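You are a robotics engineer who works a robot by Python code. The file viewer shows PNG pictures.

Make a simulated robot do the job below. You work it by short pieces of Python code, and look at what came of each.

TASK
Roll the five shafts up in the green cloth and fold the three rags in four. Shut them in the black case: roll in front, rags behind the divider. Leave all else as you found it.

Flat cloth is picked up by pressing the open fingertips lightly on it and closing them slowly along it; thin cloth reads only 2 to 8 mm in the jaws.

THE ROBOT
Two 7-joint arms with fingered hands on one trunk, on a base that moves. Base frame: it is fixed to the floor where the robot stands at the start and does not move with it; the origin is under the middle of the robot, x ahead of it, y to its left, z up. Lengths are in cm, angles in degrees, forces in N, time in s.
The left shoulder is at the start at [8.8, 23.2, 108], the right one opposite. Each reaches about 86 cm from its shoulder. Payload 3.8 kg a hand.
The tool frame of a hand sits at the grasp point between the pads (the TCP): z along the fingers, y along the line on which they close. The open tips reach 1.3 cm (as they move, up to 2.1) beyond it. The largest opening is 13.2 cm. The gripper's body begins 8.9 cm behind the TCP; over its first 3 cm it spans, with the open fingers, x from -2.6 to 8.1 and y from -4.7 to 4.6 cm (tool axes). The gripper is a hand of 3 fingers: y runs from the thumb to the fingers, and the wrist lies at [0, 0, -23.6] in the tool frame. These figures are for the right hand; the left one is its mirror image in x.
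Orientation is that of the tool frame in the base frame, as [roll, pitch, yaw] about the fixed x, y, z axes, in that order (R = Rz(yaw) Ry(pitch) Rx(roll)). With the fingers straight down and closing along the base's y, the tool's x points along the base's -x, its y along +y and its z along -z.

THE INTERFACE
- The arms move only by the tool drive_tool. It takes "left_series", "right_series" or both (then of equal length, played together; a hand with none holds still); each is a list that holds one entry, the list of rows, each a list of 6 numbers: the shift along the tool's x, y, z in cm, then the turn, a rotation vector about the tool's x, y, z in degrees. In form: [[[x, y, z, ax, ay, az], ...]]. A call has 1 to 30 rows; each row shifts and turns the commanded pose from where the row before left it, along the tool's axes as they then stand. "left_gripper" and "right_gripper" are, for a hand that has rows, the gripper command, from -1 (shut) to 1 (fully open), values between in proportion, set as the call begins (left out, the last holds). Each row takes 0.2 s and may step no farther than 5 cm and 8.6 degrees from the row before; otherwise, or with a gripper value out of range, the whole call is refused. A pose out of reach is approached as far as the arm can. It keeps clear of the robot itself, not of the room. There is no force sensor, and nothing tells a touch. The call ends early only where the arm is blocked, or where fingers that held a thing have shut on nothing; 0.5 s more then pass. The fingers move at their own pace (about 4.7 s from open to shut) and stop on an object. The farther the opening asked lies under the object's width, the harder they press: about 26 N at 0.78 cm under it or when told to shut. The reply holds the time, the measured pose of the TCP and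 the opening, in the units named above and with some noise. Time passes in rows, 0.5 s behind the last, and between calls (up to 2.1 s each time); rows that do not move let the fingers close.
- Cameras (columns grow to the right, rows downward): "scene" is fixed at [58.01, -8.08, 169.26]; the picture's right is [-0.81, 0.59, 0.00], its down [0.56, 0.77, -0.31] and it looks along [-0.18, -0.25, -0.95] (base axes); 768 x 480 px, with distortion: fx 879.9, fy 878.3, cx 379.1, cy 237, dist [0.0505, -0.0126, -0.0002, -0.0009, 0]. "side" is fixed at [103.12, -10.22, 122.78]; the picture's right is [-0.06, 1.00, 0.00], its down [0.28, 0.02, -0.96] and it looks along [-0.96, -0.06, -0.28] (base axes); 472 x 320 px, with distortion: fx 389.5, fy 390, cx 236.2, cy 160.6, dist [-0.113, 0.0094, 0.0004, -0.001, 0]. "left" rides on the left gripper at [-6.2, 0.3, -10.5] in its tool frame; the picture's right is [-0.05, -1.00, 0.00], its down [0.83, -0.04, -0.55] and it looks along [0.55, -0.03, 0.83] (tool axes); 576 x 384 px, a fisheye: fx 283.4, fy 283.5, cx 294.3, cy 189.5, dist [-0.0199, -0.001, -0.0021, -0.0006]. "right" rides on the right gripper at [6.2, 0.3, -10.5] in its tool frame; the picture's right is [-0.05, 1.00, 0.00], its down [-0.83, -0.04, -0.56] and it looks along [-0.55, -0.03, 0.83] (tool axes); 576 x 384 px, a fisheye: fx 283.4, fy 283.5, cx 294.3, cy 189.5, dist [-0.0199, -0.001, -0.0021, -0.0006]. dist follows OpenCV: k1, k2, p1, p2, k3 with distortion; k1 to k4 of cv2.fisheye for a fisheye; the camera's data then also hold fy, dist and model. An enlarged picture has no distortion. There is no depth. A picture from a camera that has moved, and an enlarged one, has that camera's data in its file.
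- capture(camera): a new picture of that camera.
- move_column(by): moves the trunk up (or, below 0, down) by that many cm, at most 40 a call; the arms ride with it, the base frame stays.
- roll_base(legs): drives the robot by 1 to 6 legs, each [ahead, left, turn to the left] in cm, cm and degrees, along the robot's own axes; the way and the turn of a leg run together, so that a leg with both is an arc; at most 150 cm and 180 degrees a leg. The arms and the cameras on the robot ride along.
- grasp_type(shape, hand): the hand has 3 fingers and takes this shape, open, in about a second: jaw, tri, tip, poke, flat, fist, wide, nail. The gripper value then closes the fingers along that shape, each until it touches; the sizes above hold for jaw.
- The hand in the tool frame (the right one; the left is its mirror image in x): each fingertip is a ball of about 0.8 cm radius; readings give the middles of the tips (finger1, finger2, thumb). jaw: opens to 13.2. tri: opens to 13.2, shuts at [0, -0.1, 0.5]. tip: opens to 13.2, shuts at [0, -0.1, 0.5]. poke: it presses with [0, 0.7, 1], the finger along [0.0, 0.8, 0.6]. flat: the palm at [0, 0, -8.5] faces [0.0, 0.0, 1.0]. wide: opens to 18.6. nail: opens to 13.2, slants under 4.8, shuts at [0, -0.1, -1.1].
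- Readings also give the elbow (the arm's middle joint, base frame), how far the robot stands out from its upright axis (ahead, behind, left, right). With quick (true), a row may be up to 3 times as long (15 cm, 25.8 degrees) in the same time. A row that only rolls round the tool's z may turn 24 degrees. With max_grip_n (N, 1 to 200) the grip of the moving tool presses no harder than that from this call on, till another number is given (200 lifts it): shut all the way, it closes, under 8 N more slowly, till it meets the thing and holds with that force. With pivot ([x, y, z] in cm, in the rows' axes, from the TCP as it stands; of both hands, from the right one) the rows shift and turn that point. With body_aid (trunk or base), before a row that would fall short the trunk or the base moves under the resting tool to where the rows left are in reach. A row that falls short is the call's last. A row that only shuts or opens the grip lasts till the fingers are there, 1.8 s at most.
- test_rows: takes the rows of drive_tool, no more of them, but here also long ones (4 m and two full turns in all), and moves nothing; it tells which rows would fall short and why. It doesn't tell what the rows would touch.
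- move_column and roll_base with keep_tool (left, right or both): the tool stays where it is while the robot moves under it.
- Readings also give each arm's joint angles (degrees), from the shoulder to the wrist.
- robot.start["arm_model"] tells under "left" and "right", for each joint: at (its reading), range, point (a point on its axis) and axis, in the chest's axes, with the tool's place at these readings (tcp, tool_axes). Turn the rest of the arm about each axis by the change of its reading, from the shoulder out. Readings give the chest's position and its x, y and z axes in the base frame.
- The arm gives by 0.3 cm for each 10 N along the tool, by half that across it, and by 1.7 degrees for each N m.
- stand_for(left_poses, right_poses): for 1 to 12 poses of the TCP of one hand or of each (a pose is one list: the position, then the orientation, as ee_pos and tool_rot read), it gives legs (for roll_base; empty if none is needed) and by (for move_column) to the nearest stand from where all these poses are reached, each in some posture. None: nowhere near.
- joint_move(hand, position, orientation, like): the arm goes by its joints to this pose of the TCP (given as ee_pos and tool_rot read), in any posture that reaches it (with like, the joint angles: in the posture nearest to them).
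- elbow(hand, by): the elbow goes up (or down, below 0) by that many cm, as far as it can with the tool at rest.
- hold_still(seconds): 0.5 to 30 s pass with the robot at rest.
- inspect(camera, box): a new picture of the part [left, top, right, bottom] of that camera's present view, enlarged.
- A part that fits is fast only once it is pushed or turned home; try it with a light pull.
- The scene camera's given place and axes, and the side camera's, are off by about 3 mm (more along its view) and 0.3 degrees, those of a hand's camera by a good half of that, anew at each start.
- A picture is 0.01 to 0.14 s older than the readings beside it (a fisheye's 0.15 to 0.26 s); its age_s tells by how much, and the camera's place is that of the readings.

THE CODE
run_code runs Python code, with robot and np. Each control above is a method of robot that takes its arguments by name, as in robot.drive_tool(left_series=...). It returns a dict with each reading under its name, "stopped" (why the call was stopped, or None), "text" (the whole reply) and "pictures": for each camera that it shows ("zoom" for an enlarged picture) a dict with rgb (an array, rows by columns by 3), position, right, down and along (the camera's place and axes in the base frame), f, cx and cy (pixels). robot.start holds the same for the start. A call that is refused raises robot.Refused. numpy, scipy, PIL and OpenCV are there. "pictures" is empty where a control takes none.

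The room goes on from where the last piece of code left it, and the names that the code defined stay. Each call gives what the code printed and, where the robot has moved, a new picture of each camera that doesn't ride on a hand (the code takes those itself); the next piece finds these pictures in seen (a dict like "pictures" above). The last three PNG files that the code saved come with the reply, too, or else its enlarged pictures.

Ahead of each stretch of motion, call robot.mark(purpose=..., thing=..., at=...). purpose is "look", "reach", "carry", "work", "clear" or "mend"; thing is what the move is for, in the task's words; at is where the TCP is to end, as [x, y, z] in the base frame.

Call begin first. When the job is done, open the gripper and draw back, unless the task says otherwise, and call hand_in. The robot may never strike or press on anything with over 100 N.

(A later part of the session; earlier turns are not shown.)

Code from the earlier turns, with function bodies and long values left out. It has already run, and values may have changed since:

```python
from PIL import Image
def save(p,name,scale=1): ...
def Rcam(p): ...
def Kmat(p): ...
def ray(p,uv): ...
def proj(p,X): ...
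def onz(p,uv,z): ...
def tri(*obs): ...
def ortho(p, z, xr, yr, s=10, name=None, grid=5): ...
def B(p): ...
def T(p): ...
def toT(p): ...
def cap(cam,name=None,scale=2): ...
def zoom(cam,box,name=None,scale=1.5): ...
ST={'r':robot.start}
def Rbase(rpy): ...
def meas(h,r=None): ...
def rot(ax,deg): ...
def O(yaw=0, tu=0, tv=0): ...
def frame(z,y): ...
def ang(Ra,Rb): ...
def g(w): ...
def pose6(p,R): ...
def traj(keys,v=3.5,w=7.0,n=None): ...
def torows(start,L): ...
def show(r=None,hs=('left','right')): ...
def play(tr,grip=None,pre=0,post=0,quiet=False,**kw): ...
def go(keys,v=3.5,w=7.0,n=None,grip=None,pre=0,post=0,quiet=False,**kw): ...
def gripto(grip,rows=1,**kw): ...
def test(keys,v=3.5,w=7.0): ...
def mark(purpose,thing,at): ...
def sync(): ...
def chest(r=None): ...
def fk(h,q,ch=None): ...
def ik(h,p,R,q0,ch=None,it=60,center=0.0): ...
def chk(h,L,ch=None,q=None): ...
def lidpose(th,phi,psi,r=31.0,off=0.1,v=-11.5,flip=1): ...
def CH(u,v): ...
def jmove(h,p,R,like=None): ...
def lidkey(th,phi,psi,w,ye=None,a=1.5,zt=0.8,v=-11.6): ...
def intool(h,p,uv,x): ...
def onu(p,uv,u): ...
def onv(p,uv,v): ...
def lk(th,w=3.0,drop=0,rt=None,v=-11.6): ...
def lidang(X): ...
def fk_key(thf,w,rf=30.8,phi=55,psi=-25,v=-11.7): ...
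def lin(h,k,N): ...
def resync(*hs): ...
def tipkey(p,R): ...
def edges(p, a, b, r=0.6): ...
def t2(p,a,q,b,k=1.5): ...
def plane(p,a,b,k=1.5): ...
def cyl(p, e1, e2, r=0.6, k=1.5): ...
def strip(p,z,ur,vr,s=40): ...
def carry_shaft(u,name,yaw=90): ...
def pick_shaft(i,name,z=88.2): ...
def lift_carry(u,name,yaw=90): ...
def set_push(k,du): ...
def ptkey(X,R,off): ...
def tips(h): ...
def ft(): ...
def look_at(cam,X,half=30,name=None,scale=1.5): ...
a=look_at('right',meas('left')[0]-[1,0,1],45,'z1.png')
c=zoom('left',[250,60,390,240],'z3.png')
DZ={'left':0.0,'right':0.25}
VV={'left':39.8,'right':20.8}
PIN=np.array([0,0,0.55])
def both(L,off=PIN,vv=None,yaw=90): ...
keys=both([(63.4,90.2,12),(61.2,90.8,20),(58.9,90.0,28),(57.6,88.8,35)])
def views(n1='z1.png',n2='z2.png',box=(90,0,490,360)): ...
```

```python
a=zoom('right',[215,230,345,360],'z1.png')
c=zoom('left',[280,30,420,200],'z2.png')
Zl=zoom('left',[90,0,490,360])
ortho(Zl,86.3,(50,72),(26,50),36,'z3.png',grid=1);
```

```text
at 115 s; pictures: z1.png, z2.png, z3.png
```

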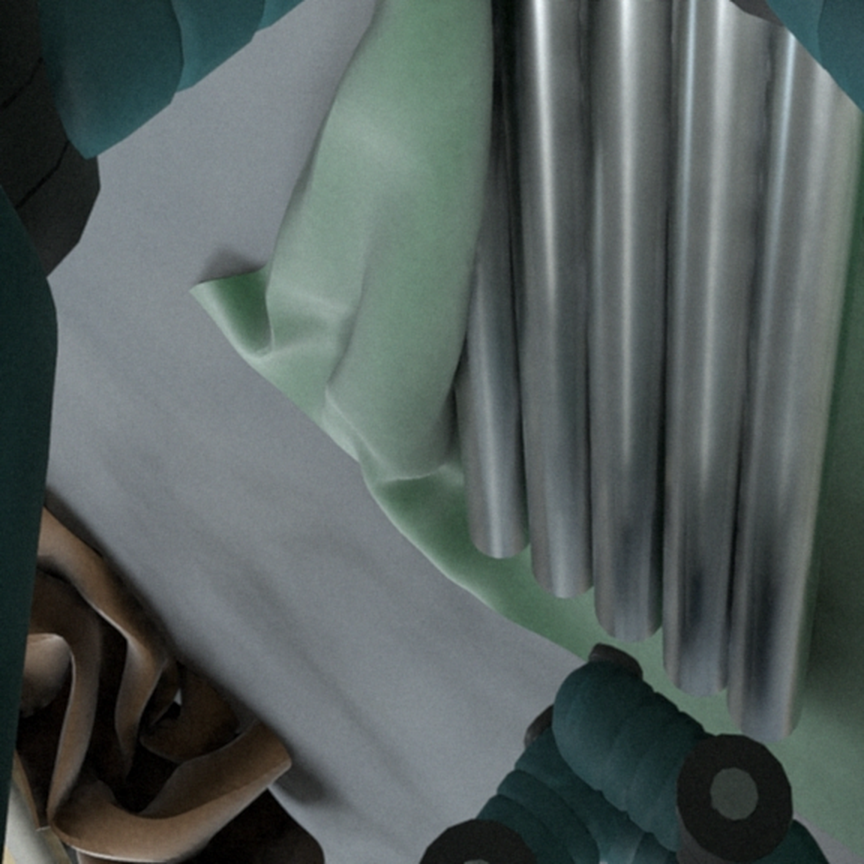

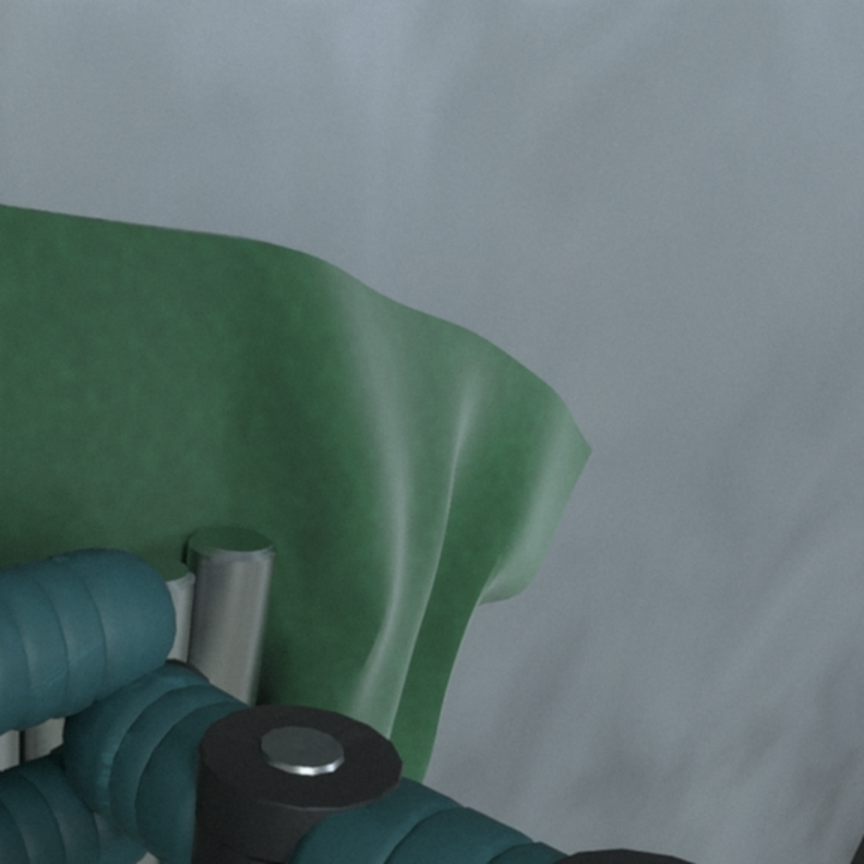

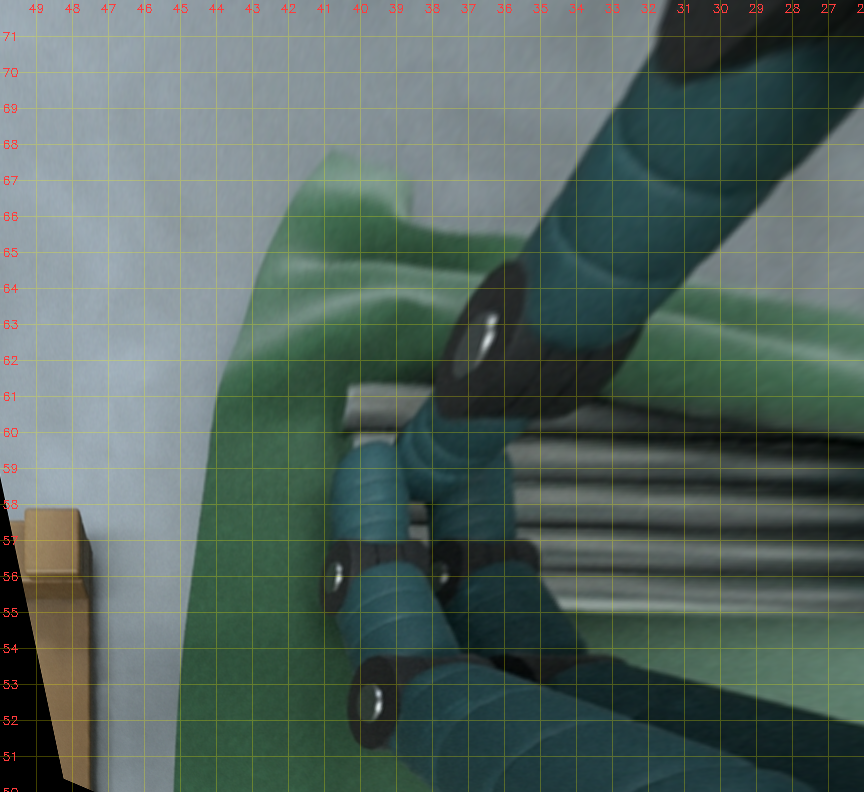

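```python
print('corner',t2(a,(190,291),c,(590,450)))
def curve_match(p,pts,q,curve,kp=1.5,kq=1.5):
    curve=np.array(curve,float);s=np.linspace(0,len(curve)-1,200)
    C=np.c_[np.interp(s,range(len(curve)),curve[:,0]),np.interp(s,range(len(curve)),curve[:,1])]
    for x in pts:
        res=[tri((p,np.array(x)/kp),(q,y/kq)) for y in C];i=int(np.argmin([r[1][0] for r in res]));print(x,C[i].round(0),res[i])
e=zoom('left',[280,120,400,360],'z1.png')
f=zoom('right',[215,170,345,330],'z2.png')
for X in ([66,39,86],[65,37,86],[64,34,86],[63,30,86]): print(X,proj(a,X)*1.5,proj(c,X)*1.5)
print('edge on table?',[onz(a,(x/1.5,y/1.5),86.0) for x,y in ((265,268),(300,170),(375,10))])
print('edge at 86.8',[onz(a,(x/1.5,y/1.5),86.8) for x,y in ((265,268),(300,170),(375,10))])
print('left sil',[onz(c,(x/1.5,y/1.5),z) for z in (86,86.8) for x,y in ((530,592),(482,603),(425,780))])
```

```text
corner (array([69.26, 40.42, 85.85]), [0.4, 0.4])
[66, 39, 86] [[311.51 318.29]] [[472.78 570.73]]
[65, 37, 86] [[337.83 273.67]] [[407.29 695.11]]
[64, 34, 86] [[360.64 183.47]] [[337.57 859.18]]
[63, 30, 86] [[380.63  27.88]] [[ 269.43 1044.64]]
edge on table? [array([67.06, 38.24, 86.  ]), array([65.46, 34.54, 86.  ]), array([63.06, 29.67, 86.  ])]
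edge at 86.8 [array([65.98, 36.66, 86.8 ]), array([64.49, 33.21, 86.8 ]), array([62.25, 28.67, 86.8 ])]
left sil [array([67.65, 38.3 , 86.  ]), array([66.42, 38.35, 86.  ]), array([65.93, 35.04, 86.  ]), array([66.5 , 38.83, 86.8 ]), array([65.36, 38.88, 86.8 ]), array([64.9, 35.8, 86.8])]
at 115 s; pictures: z1.png, z2.png
```

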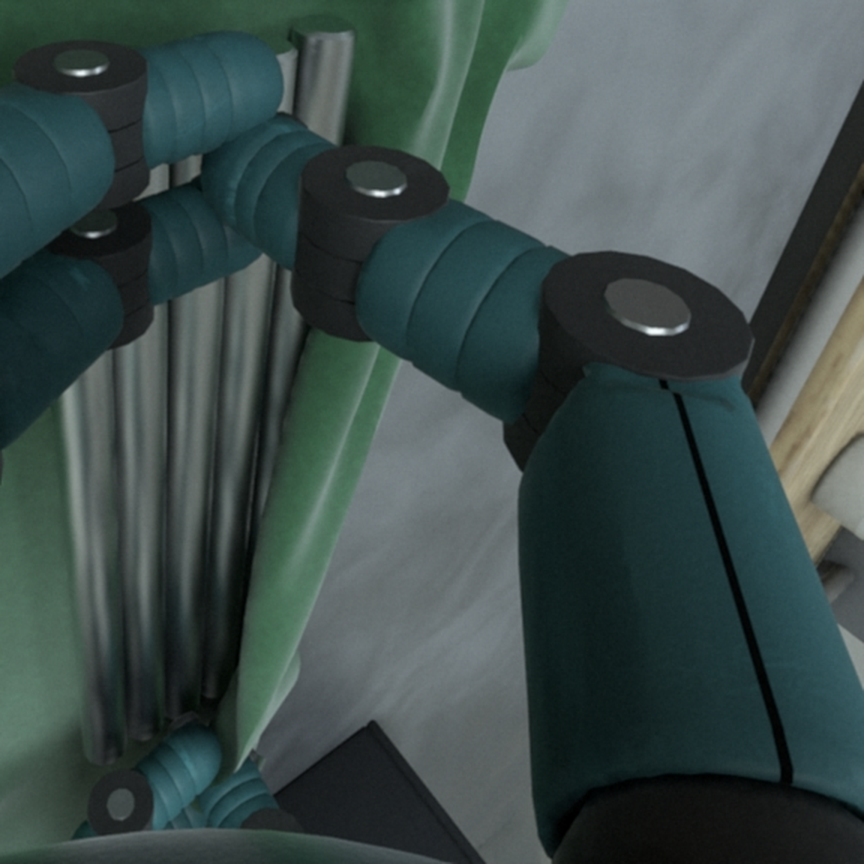

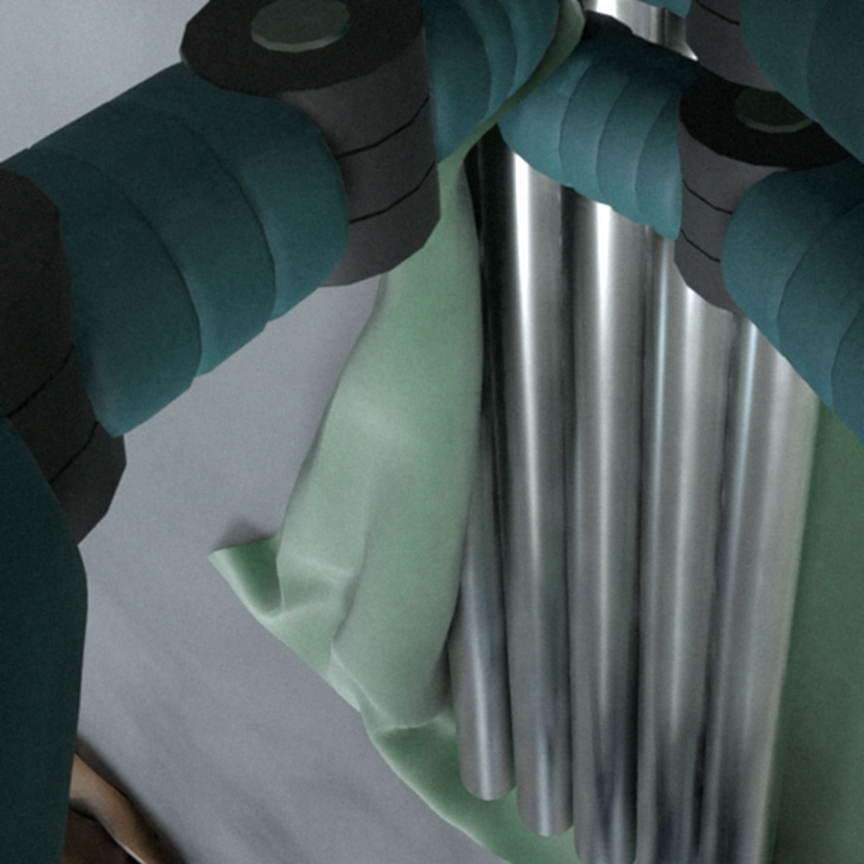

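```python
mark('mend','the far edge of the green cloth',[64.8,37.8,87])
go({'left':[([60,39,91.5],O(90,20)),([64.6,37.8,91.3],O(90,-5))]},v=2,w=7)
r=robot.grasp_type(shape='tri',hand='left');ST['r']=r;print(r['text'])
```

```text
left p [64.61 37.76 91.29] err [ 0.01 -0.04 -0.01] aerr 0.3 w 0.0 q [130.4, 38.0, -95.8, 56.4, -64.2, 89.7, 43.5] elb [ 43.  56. 116.]
t 116.3 stopped None chest [  7.42  30.76 106.54]
time: 117.3
left_ee_pos: [69.02, 29.04, 91.32]
left_tool_rot: [175.1, 0.3, -97.6]
left_gripper_width: 12.24
left_shape: tri
left_fingertips: [[-1.16, 6.91, 0.64], [1.19, 7.12, 0.64], [-0.02, -7.08, 0.49]]
left_joint angles: [130.5, 38.1, -95.9, 56.7, -64.3, 89.5, 43.8]
left_elbow: [50.4, 50.29, 115.89]
right_ee_pos: [59.52, 13.15, 89.46]
right_tool_rot: [-145.0, 0.1, -97.7]
right_gripper_width: 0.0
right_shape: jaw
right_fingertips: [[1.22, 0.47, 0.5], [-1.19, 0.41, 0.54], [0.01, -0.63, 0.53]]
right_joint angles: [127.4, 61.5, -93.1, 123.8, -116.6, 75.3, 96.9]
right_elbow: [37.89, -12.78, 116.51]
trunk travel left (down, up): [-36.6, 11.6]
robot x, y, heading: [7.09, 30.01, -7.8]
stands out: [70.0, 28.0, 34.0, 45.0]
chest position: [11.37, 29.54, 106.54]
chest axes: [[0.878, -0.1188, -0.4636], [0.134, 0.991, 0.0], [0.4594, -0.0621, 0.886]]
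at 117 s; pictures: scene, side
```

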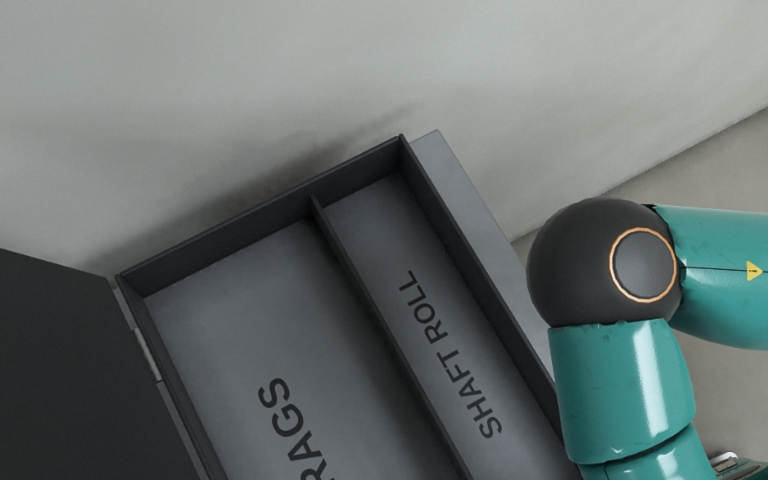

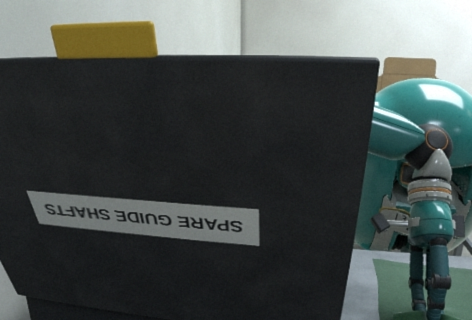

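```python
Lo=cap('left','z3.png')
go({'left':[([64.9,37.8,89.6],O(90,-5))]},n=[16],grip={'left':2.8},max_grip_n=12)
ft()
Lb=cap('left','z1.png');Zl=zoom('left',[150,0,450,300])
ortho(Zl,86.3,(54,74),(26,50),36,'z2.png',grid=1);
```

```text
left p [64.89 37.78 89.6 ] err [-0.01 -0.02  0.  ] aerr 0.2 w 2.95 q [129.0, 37.6, -96.2, 56.4, -65.0, 88.1, 43.5] elb [ 44.  56. 115.]
t 123.1 stopped None chest [  7.42  30.77 106.54]
left [[-1.19, 2.22, 0.5], [1.15, 2.26, 0.54], [0.04, -2.32, 0.39]]
right [[1.22, 0.47, 0.5], [-1.19, 0.41, 0.54], [0.01, -0.63, 0.53]]
at 123 s; pictures: scene, side, z3.png, z1.png, z2.png
```

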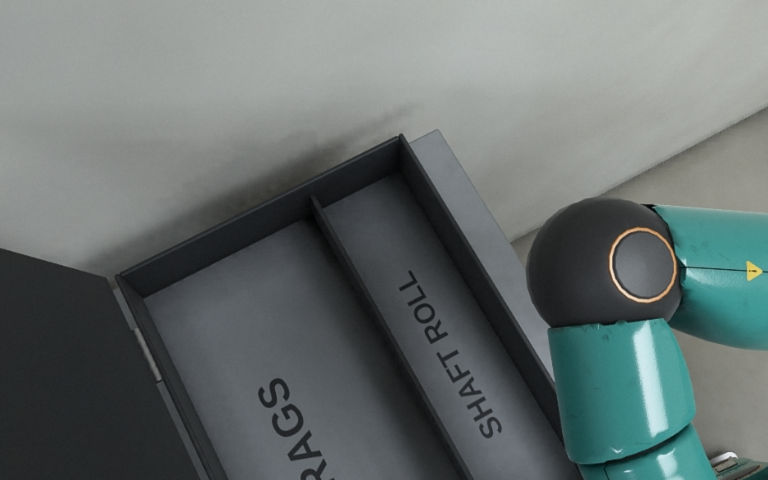

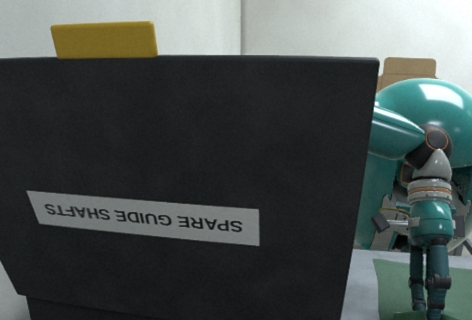

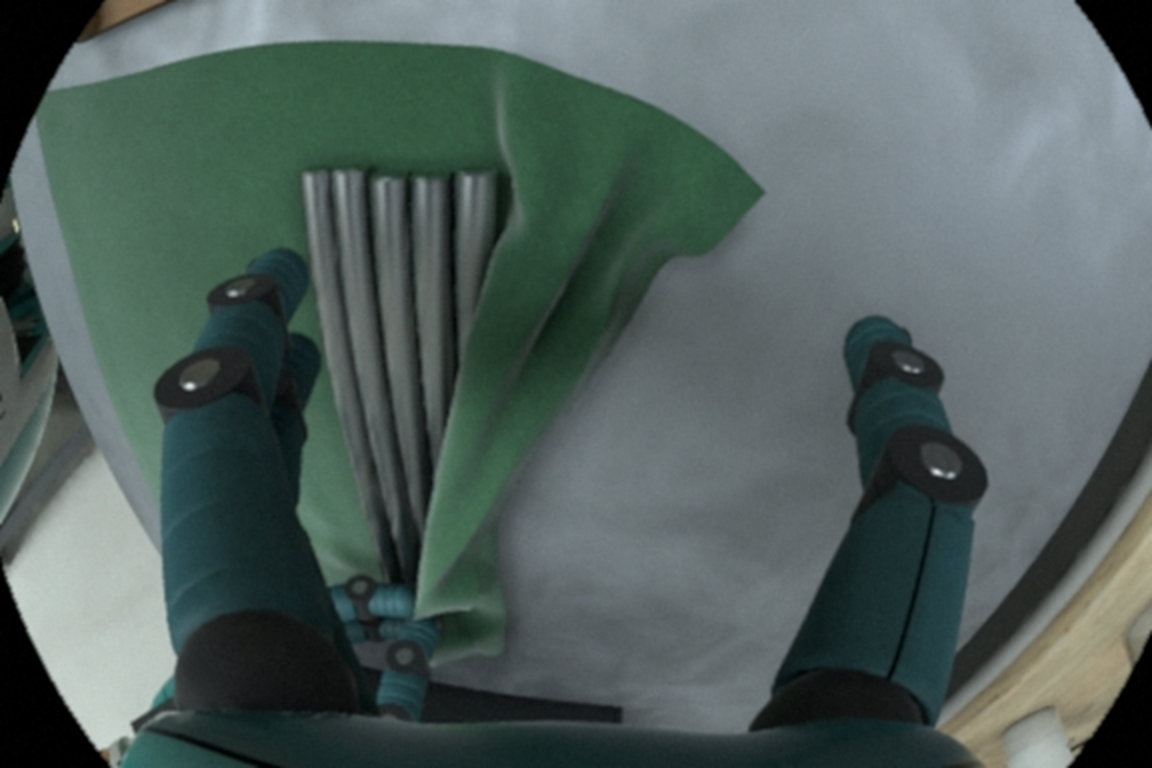

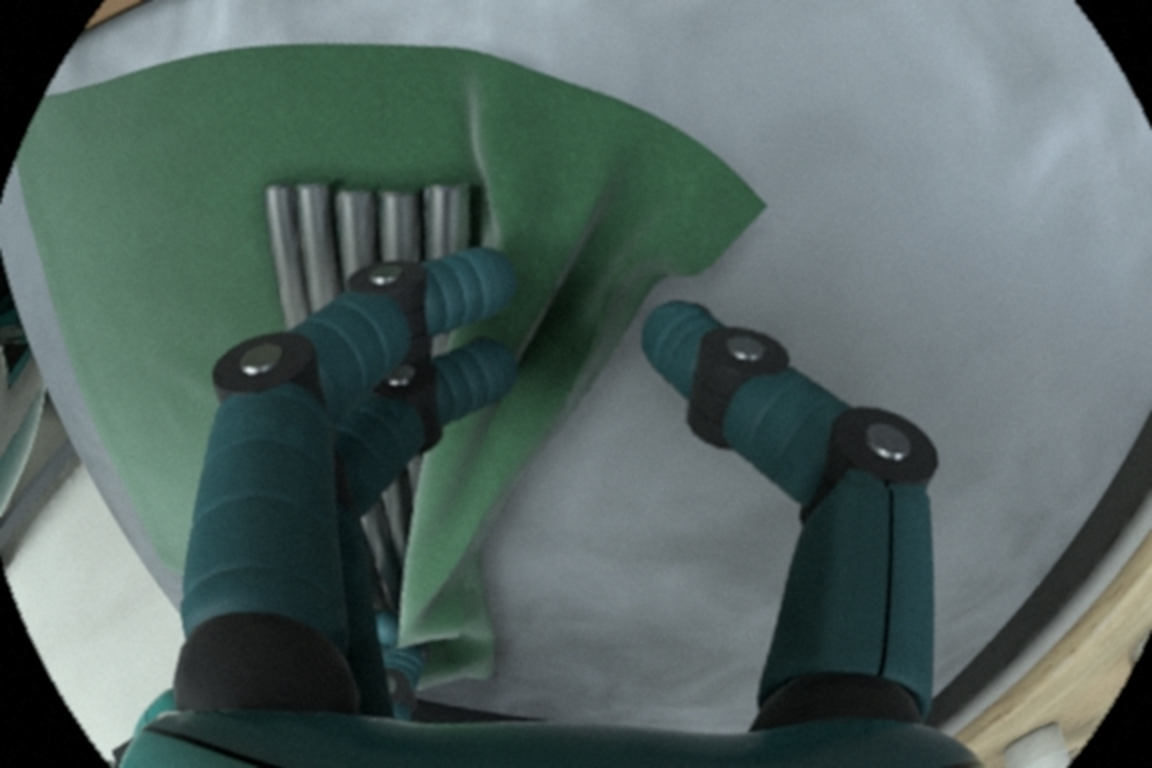

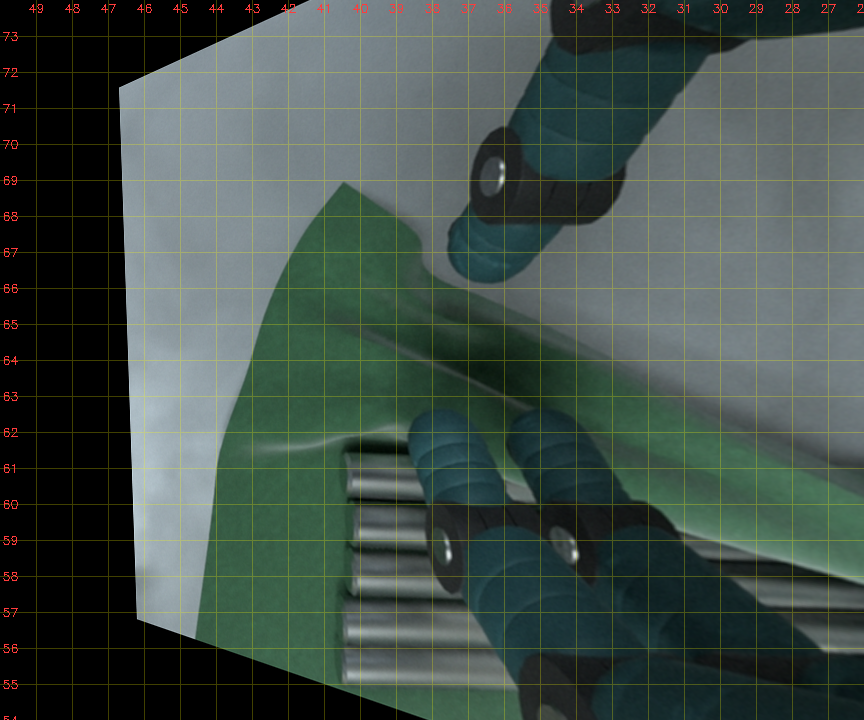

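```python
go({'left':[([65.0,38.5,87.7],O(90,-4)),([65.0,38.5,87.08],O(90,-3))]},v=[0.8,0.4])
tr={'left':[(np.array([65.0-d,38.5,87.1]),O(90,-3+3*min(1,d/1.3))) for d in (0.1,0.3,0.5,0.7,0.9,1.1,1.2,1.3,1.3)]}
play(tr,grip={'left':0},max_grip_n=6)
ft()
Lb=cap('left','z1.png');a=look_at('right',meas('left')[0]-[0,0,0.5],45,'z2.png')
```

```text
left p [65.04 38.46 87.24] err [ 0.04 -0.04  0.16] aerr 0.3 w 2.95 q [128.1, 39.7, -98.7, 61.1, -65.5, 82.5, 44.8] elb [ 44.  58. 115.]
t 124.3 stopped None chest [  7.4   30.77 106.52]
left p [63.73 38.5  87.26] err [ 0.03 -0.    0.16] aerr 0.2 w 0.0 q [129.5, 43.5, -99.4, 70.8, -68.3, 78.5, 50.7] elb [ 43.  60. 116.]
t 126.6 stopped None chest [  7.4   30.77 106.52]
left [[-1.16, 0.31, 0.57], [1.21, 0.54, 0.59], [0.0, -0.62, 0.5]]
right [[1.22, 0.47, 0.5], [-1.19, 0.41, 0.54], [0.01, -0.63, 0.53]]
at 128 s; pictures: scene, side, z1.png, z2.png
```

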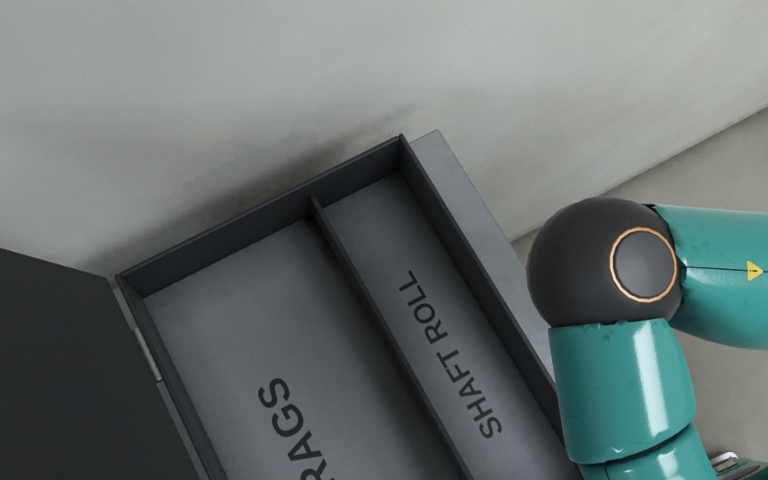

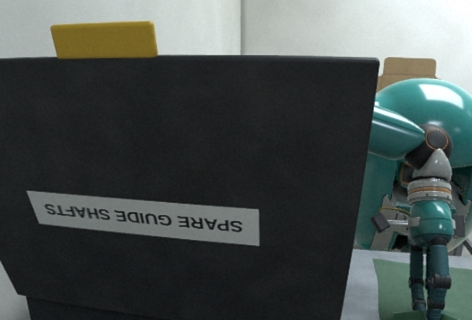

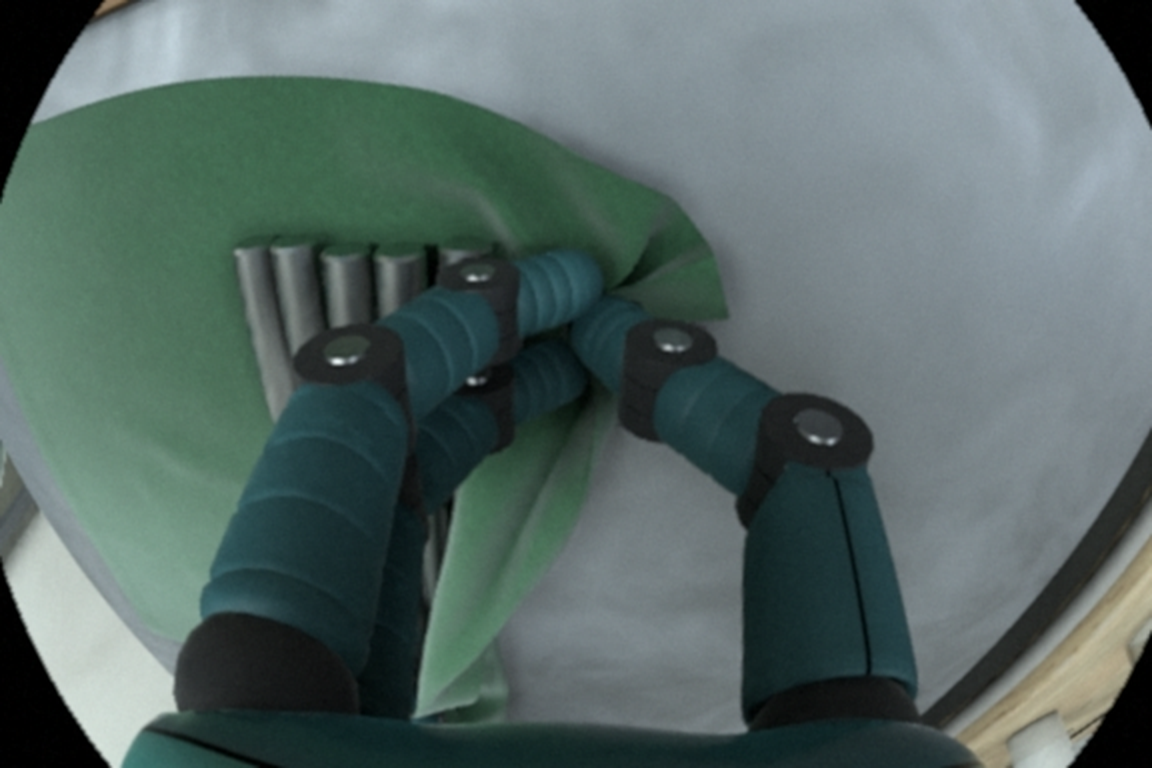

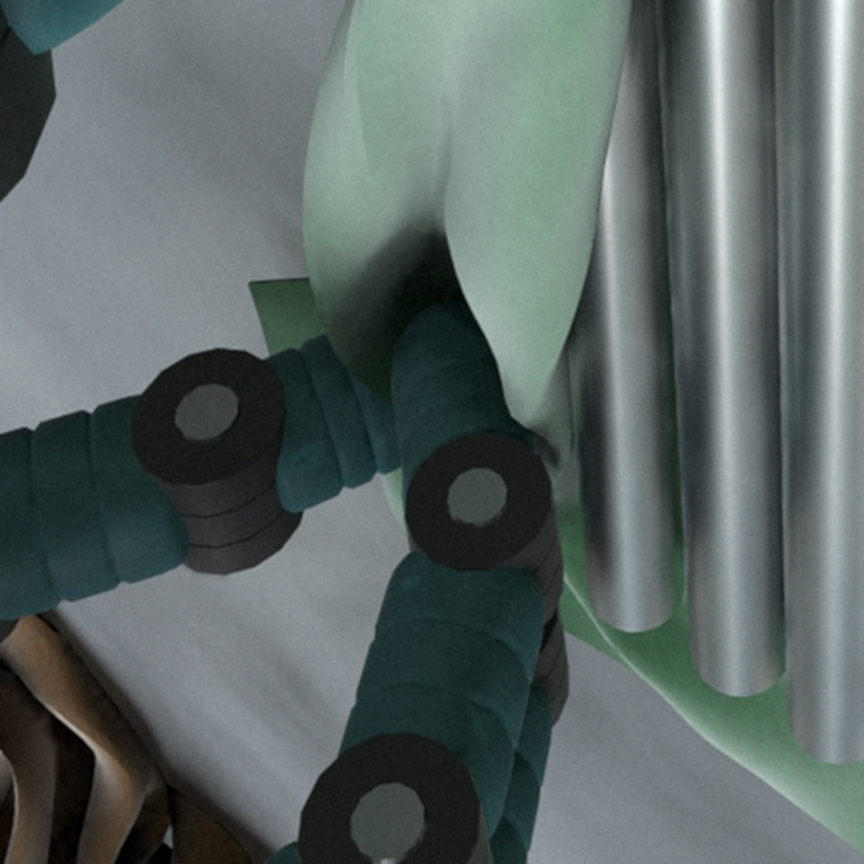

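```python
VV={'left':38.9,'right':20.8}
keys=both([(63.2,89.0,6),(61.3,90.2,16),(59.0,89.7,26),(57.8,88.8,35)])
mark('work','the green cloth, over the shafts',keys['left'][-1][0])
go({'left':keys['left']},v=0.7,w=4)
ft()
Rb=cap('right','z1.png');Lb=cap('left','z2.png')
```

```text
left p [57.53 38.85 89.23] err [ 0.05 -0.05 -0.02] aerr 0.2 w 0.0 q [140.1, 56.6, -108.1, 121.8, -113.4, 66.0, 102.7] elb [ 39.  65. 121.]
t 130.7 stopped None chest [  7.44  30.77 106.47]
left [[-1.22, 0.33, 0.5], [1.21, 0.54, 0.59], [0.0, -0.62, 0.5]]
right [[1.22, 0.47, 0.5], [-1.19, 0.41, 0.54], [0.01, -0.63, 0.53]]
at 132 s; pictures: scene, side, z1.png, z2.png
```

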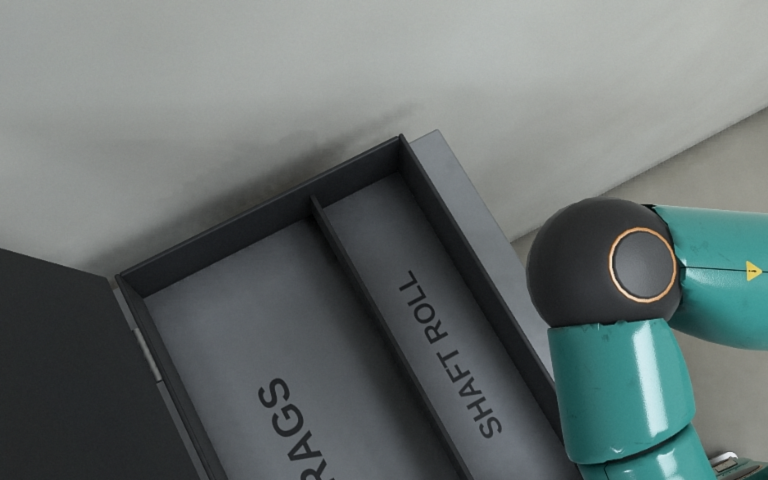

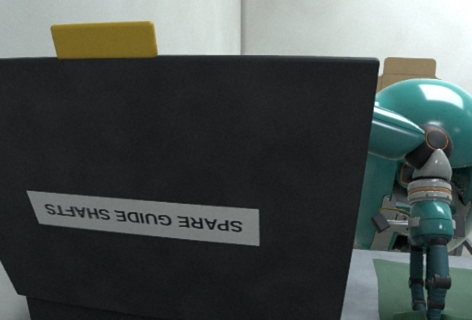

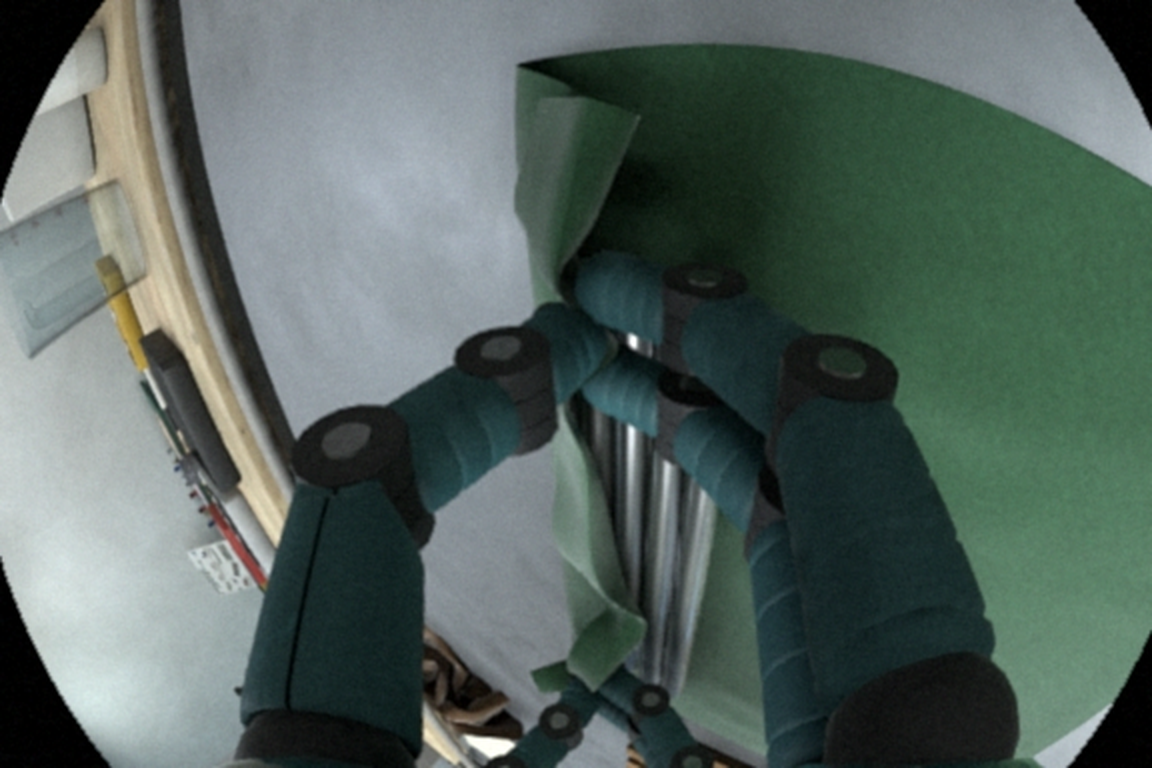

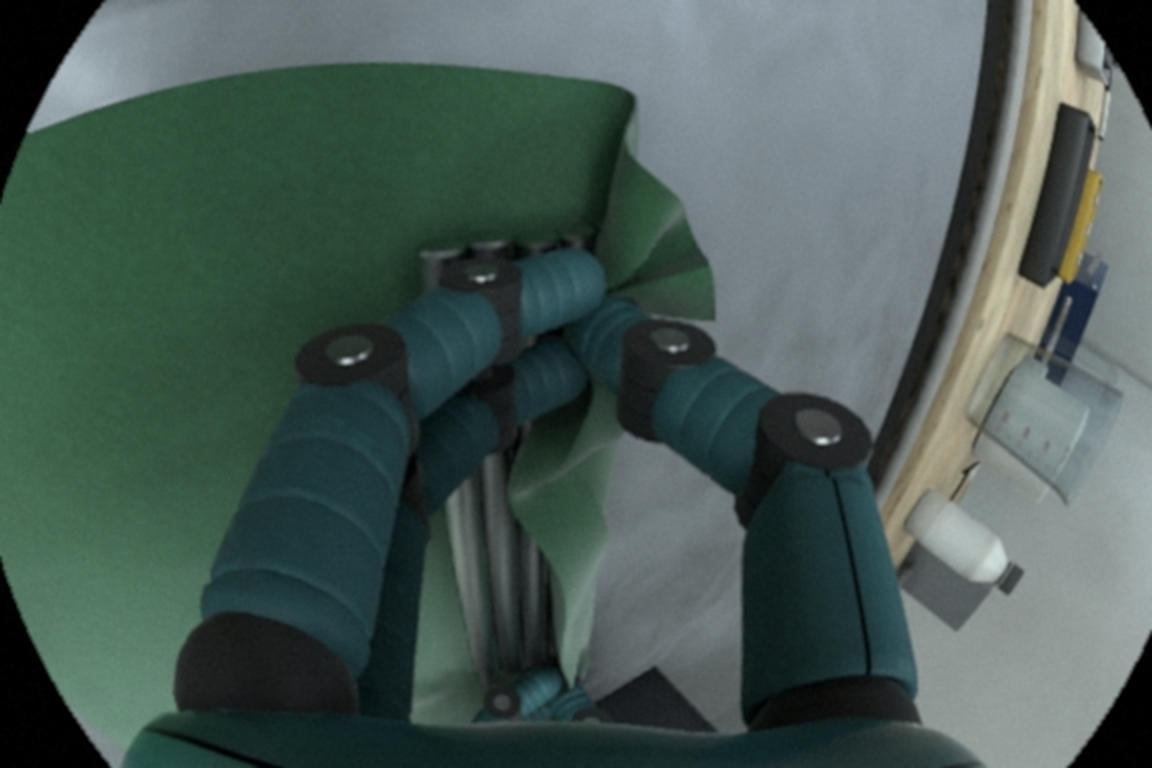

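```python
a=zoom('right',[240,220,380,360],'z1.png')
c=zoom('left',[210,190,350,360],'z2.png')
b=zoom('right',[230,10,390,190],'z3.png')
```

```text
at 135 s; pictures: z1.png, z2.png, z3.png
```

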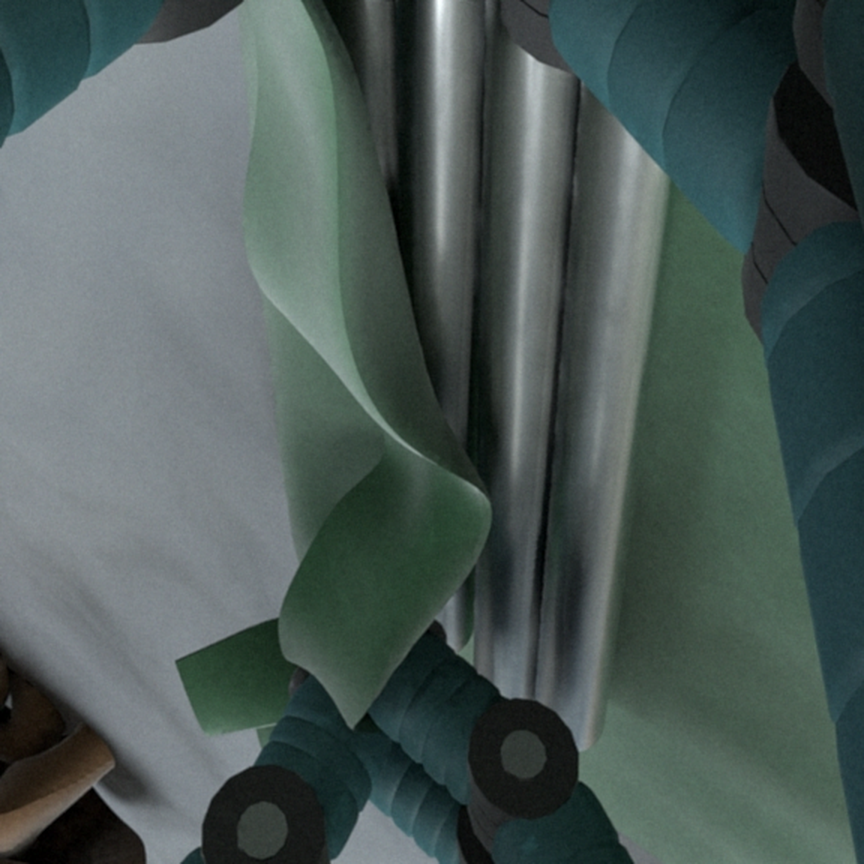

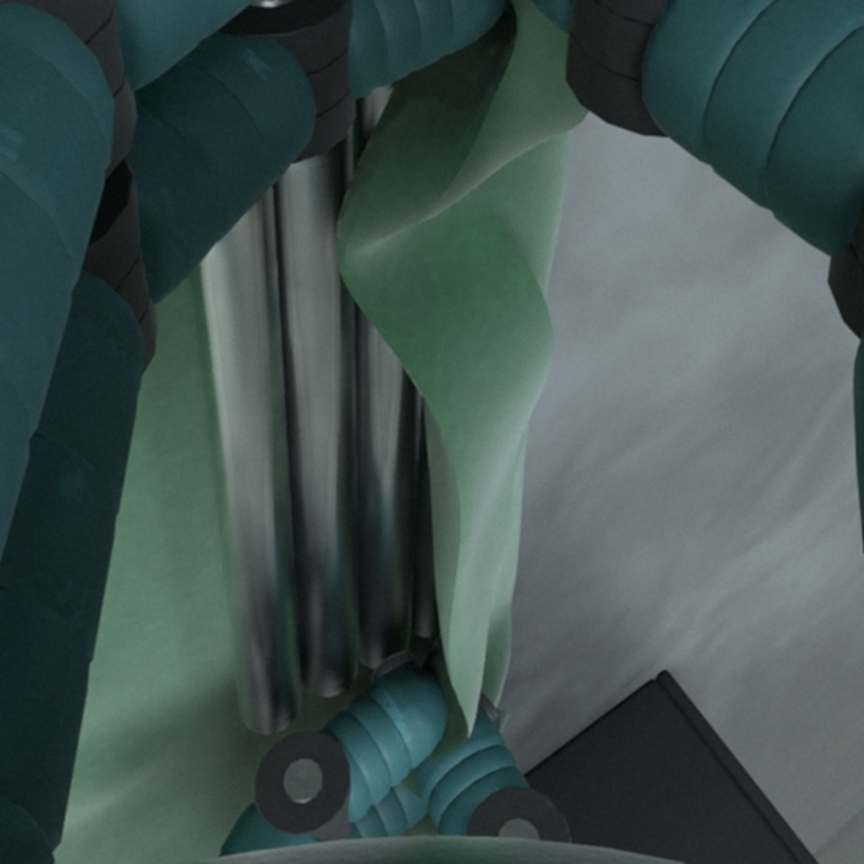

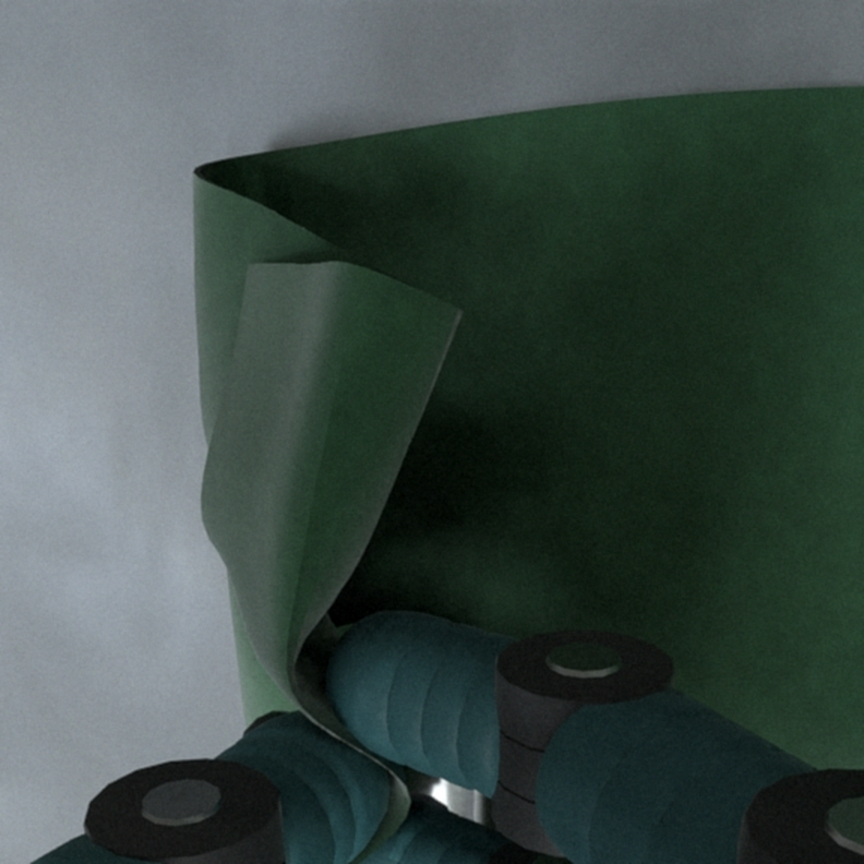

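```python
keys={'left':[ptkey([56.3,40.3,88.8],O(90,35),PIN),ptkey([53.8,41.0,88.6],O(90,33),PIN)],
      'right':[ptkey([56.1,20.7,89.0],O(90,35),PIN),ptkey([53.6,20.6,88.85],O(90,33),PIN)]}
test(keys)
mark('work','the green cloth, over the shafts',keys['left'][-1][0])
go(keys,v=0.5)
ft()
Rb=cap('right','z1.png');Lb=cap('left','z2.png')
```

```text
2 rows: every row is in reach
left fingertips at the last pose, as now bent (base frame): [[58.6, 34.8, 88.4], [58.2, 32.5, 88.3], [59.2, 33.6, 88.9]]
right fingertips at the last pose, as now bent (base frame): [[55.3, 12.3, 88.5], [55.7, 14.7, 88.6], [56.3, 13.4, 89.2]]
left p [53.56 40.95 89.05] err [ 0.06 -0.05 -0.01] aerr 0.4 w 0.0 q [141.5, 61.3, -108.7, 130.6, -113.5, 67.6, 105.9] elb [ 38.  68. 122.]
right p [53.27 20.71 89.27] err [-0.03  0.11 -0.04] aerr 0.1 w 0.0 q [127.8, 62.6, -91.7, 130.6, -114.6, 78.5, 101.0] elb [ 39.  -8. 117.]
t 139.6 stopped None chest [  7.45  30.78 106.47]
left [[-1.14, 0.07, 0.52], [1.21, 0.54, 0.59], [0.02, -0.59, 0.45]]
right [[1.22, 0.47, 0.5], [-1.19, 0.41, 0.54], [0.01, -0.63, 0.53]]
at 140 s; pictures: scene, side, z1.png, z2.png
```

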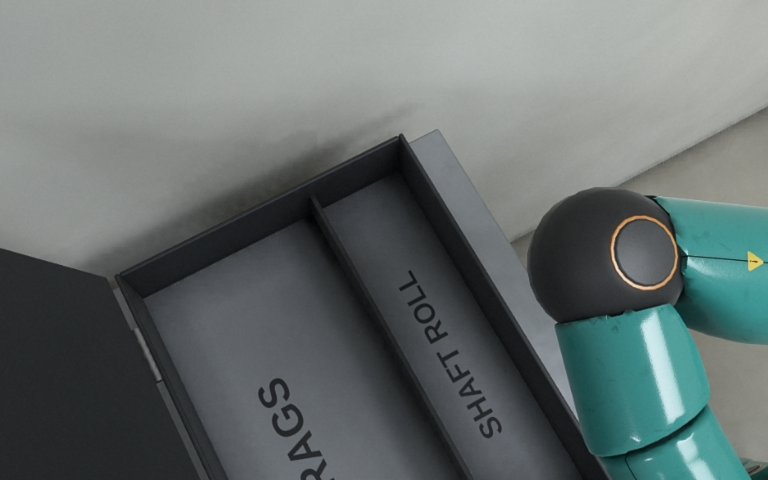

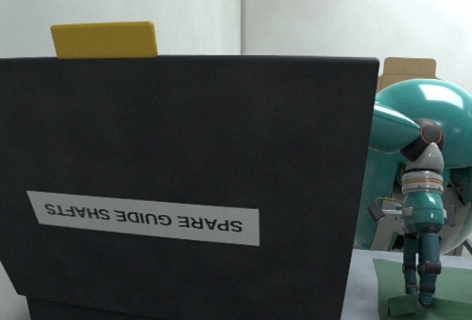

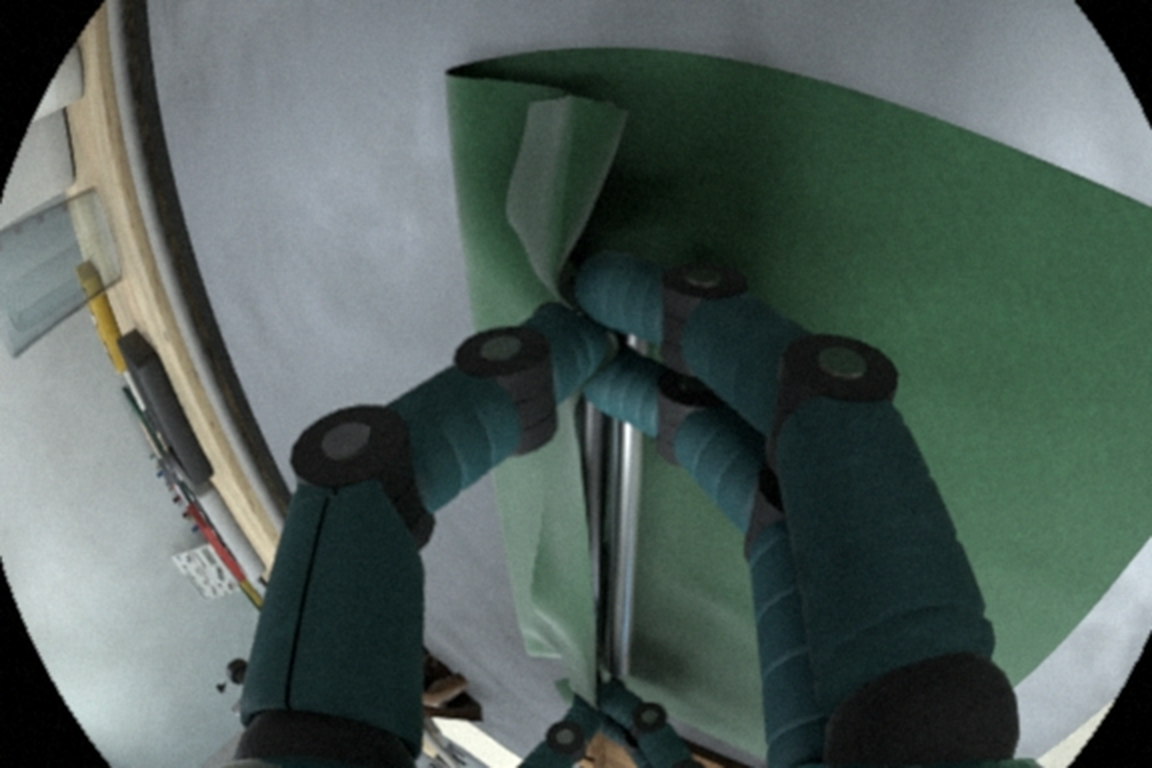

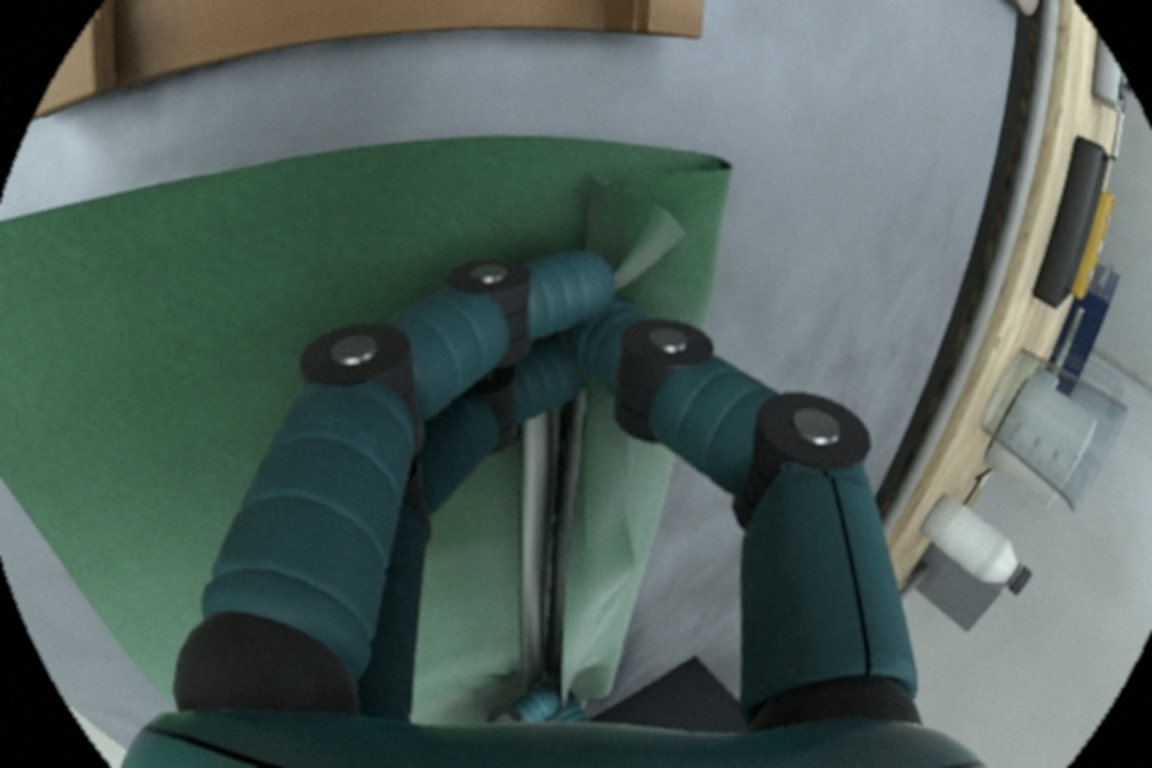

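```python
print('near shaft edge',onz(Rb,(322,240),86.6),onz(Rb,(315,330),86.6),onz(Lb,(261,220),86.6),onz(Lb,(263,330),86.6))
print('fold',onz(Rb,(224,38),86.7),onz(Rb,(262,320),86.7),onz(Lb,(365,83),86.7),onz(Lb,(305,345),86.7))
Zr=zoom('right',[90,0,576,384]);Zl=zoom('left',[0,0,490,384])
i1=ortho(Zr,86.0,(32,68),(10,50),13,grid=2);i2=ortho(Zl,86.0,(32,68),(10,50),13,grid=2)
Image.fromarray(np.hstack([i2,i1])).save('z1.png')
a=zoom('right',[240,220,380,360],'z2.png')
b=zoom('side',[370,260,472,320],'z3.png',2)
```

```text
near shaft edge [53.31 27.   86.6 ] [53.79 39.57 86.6 ] [53.09 36.82 86.6 ] [52.76 23.98 86.6 ]
fold [59.21 14.97 86.7 ] [60.88 43.92 86.7 ] [59.64 44.08 86.7 ] [58.12 14.7  86.7 ]
at 140 s; pictures: z1.png, z2.png, z3.png
```

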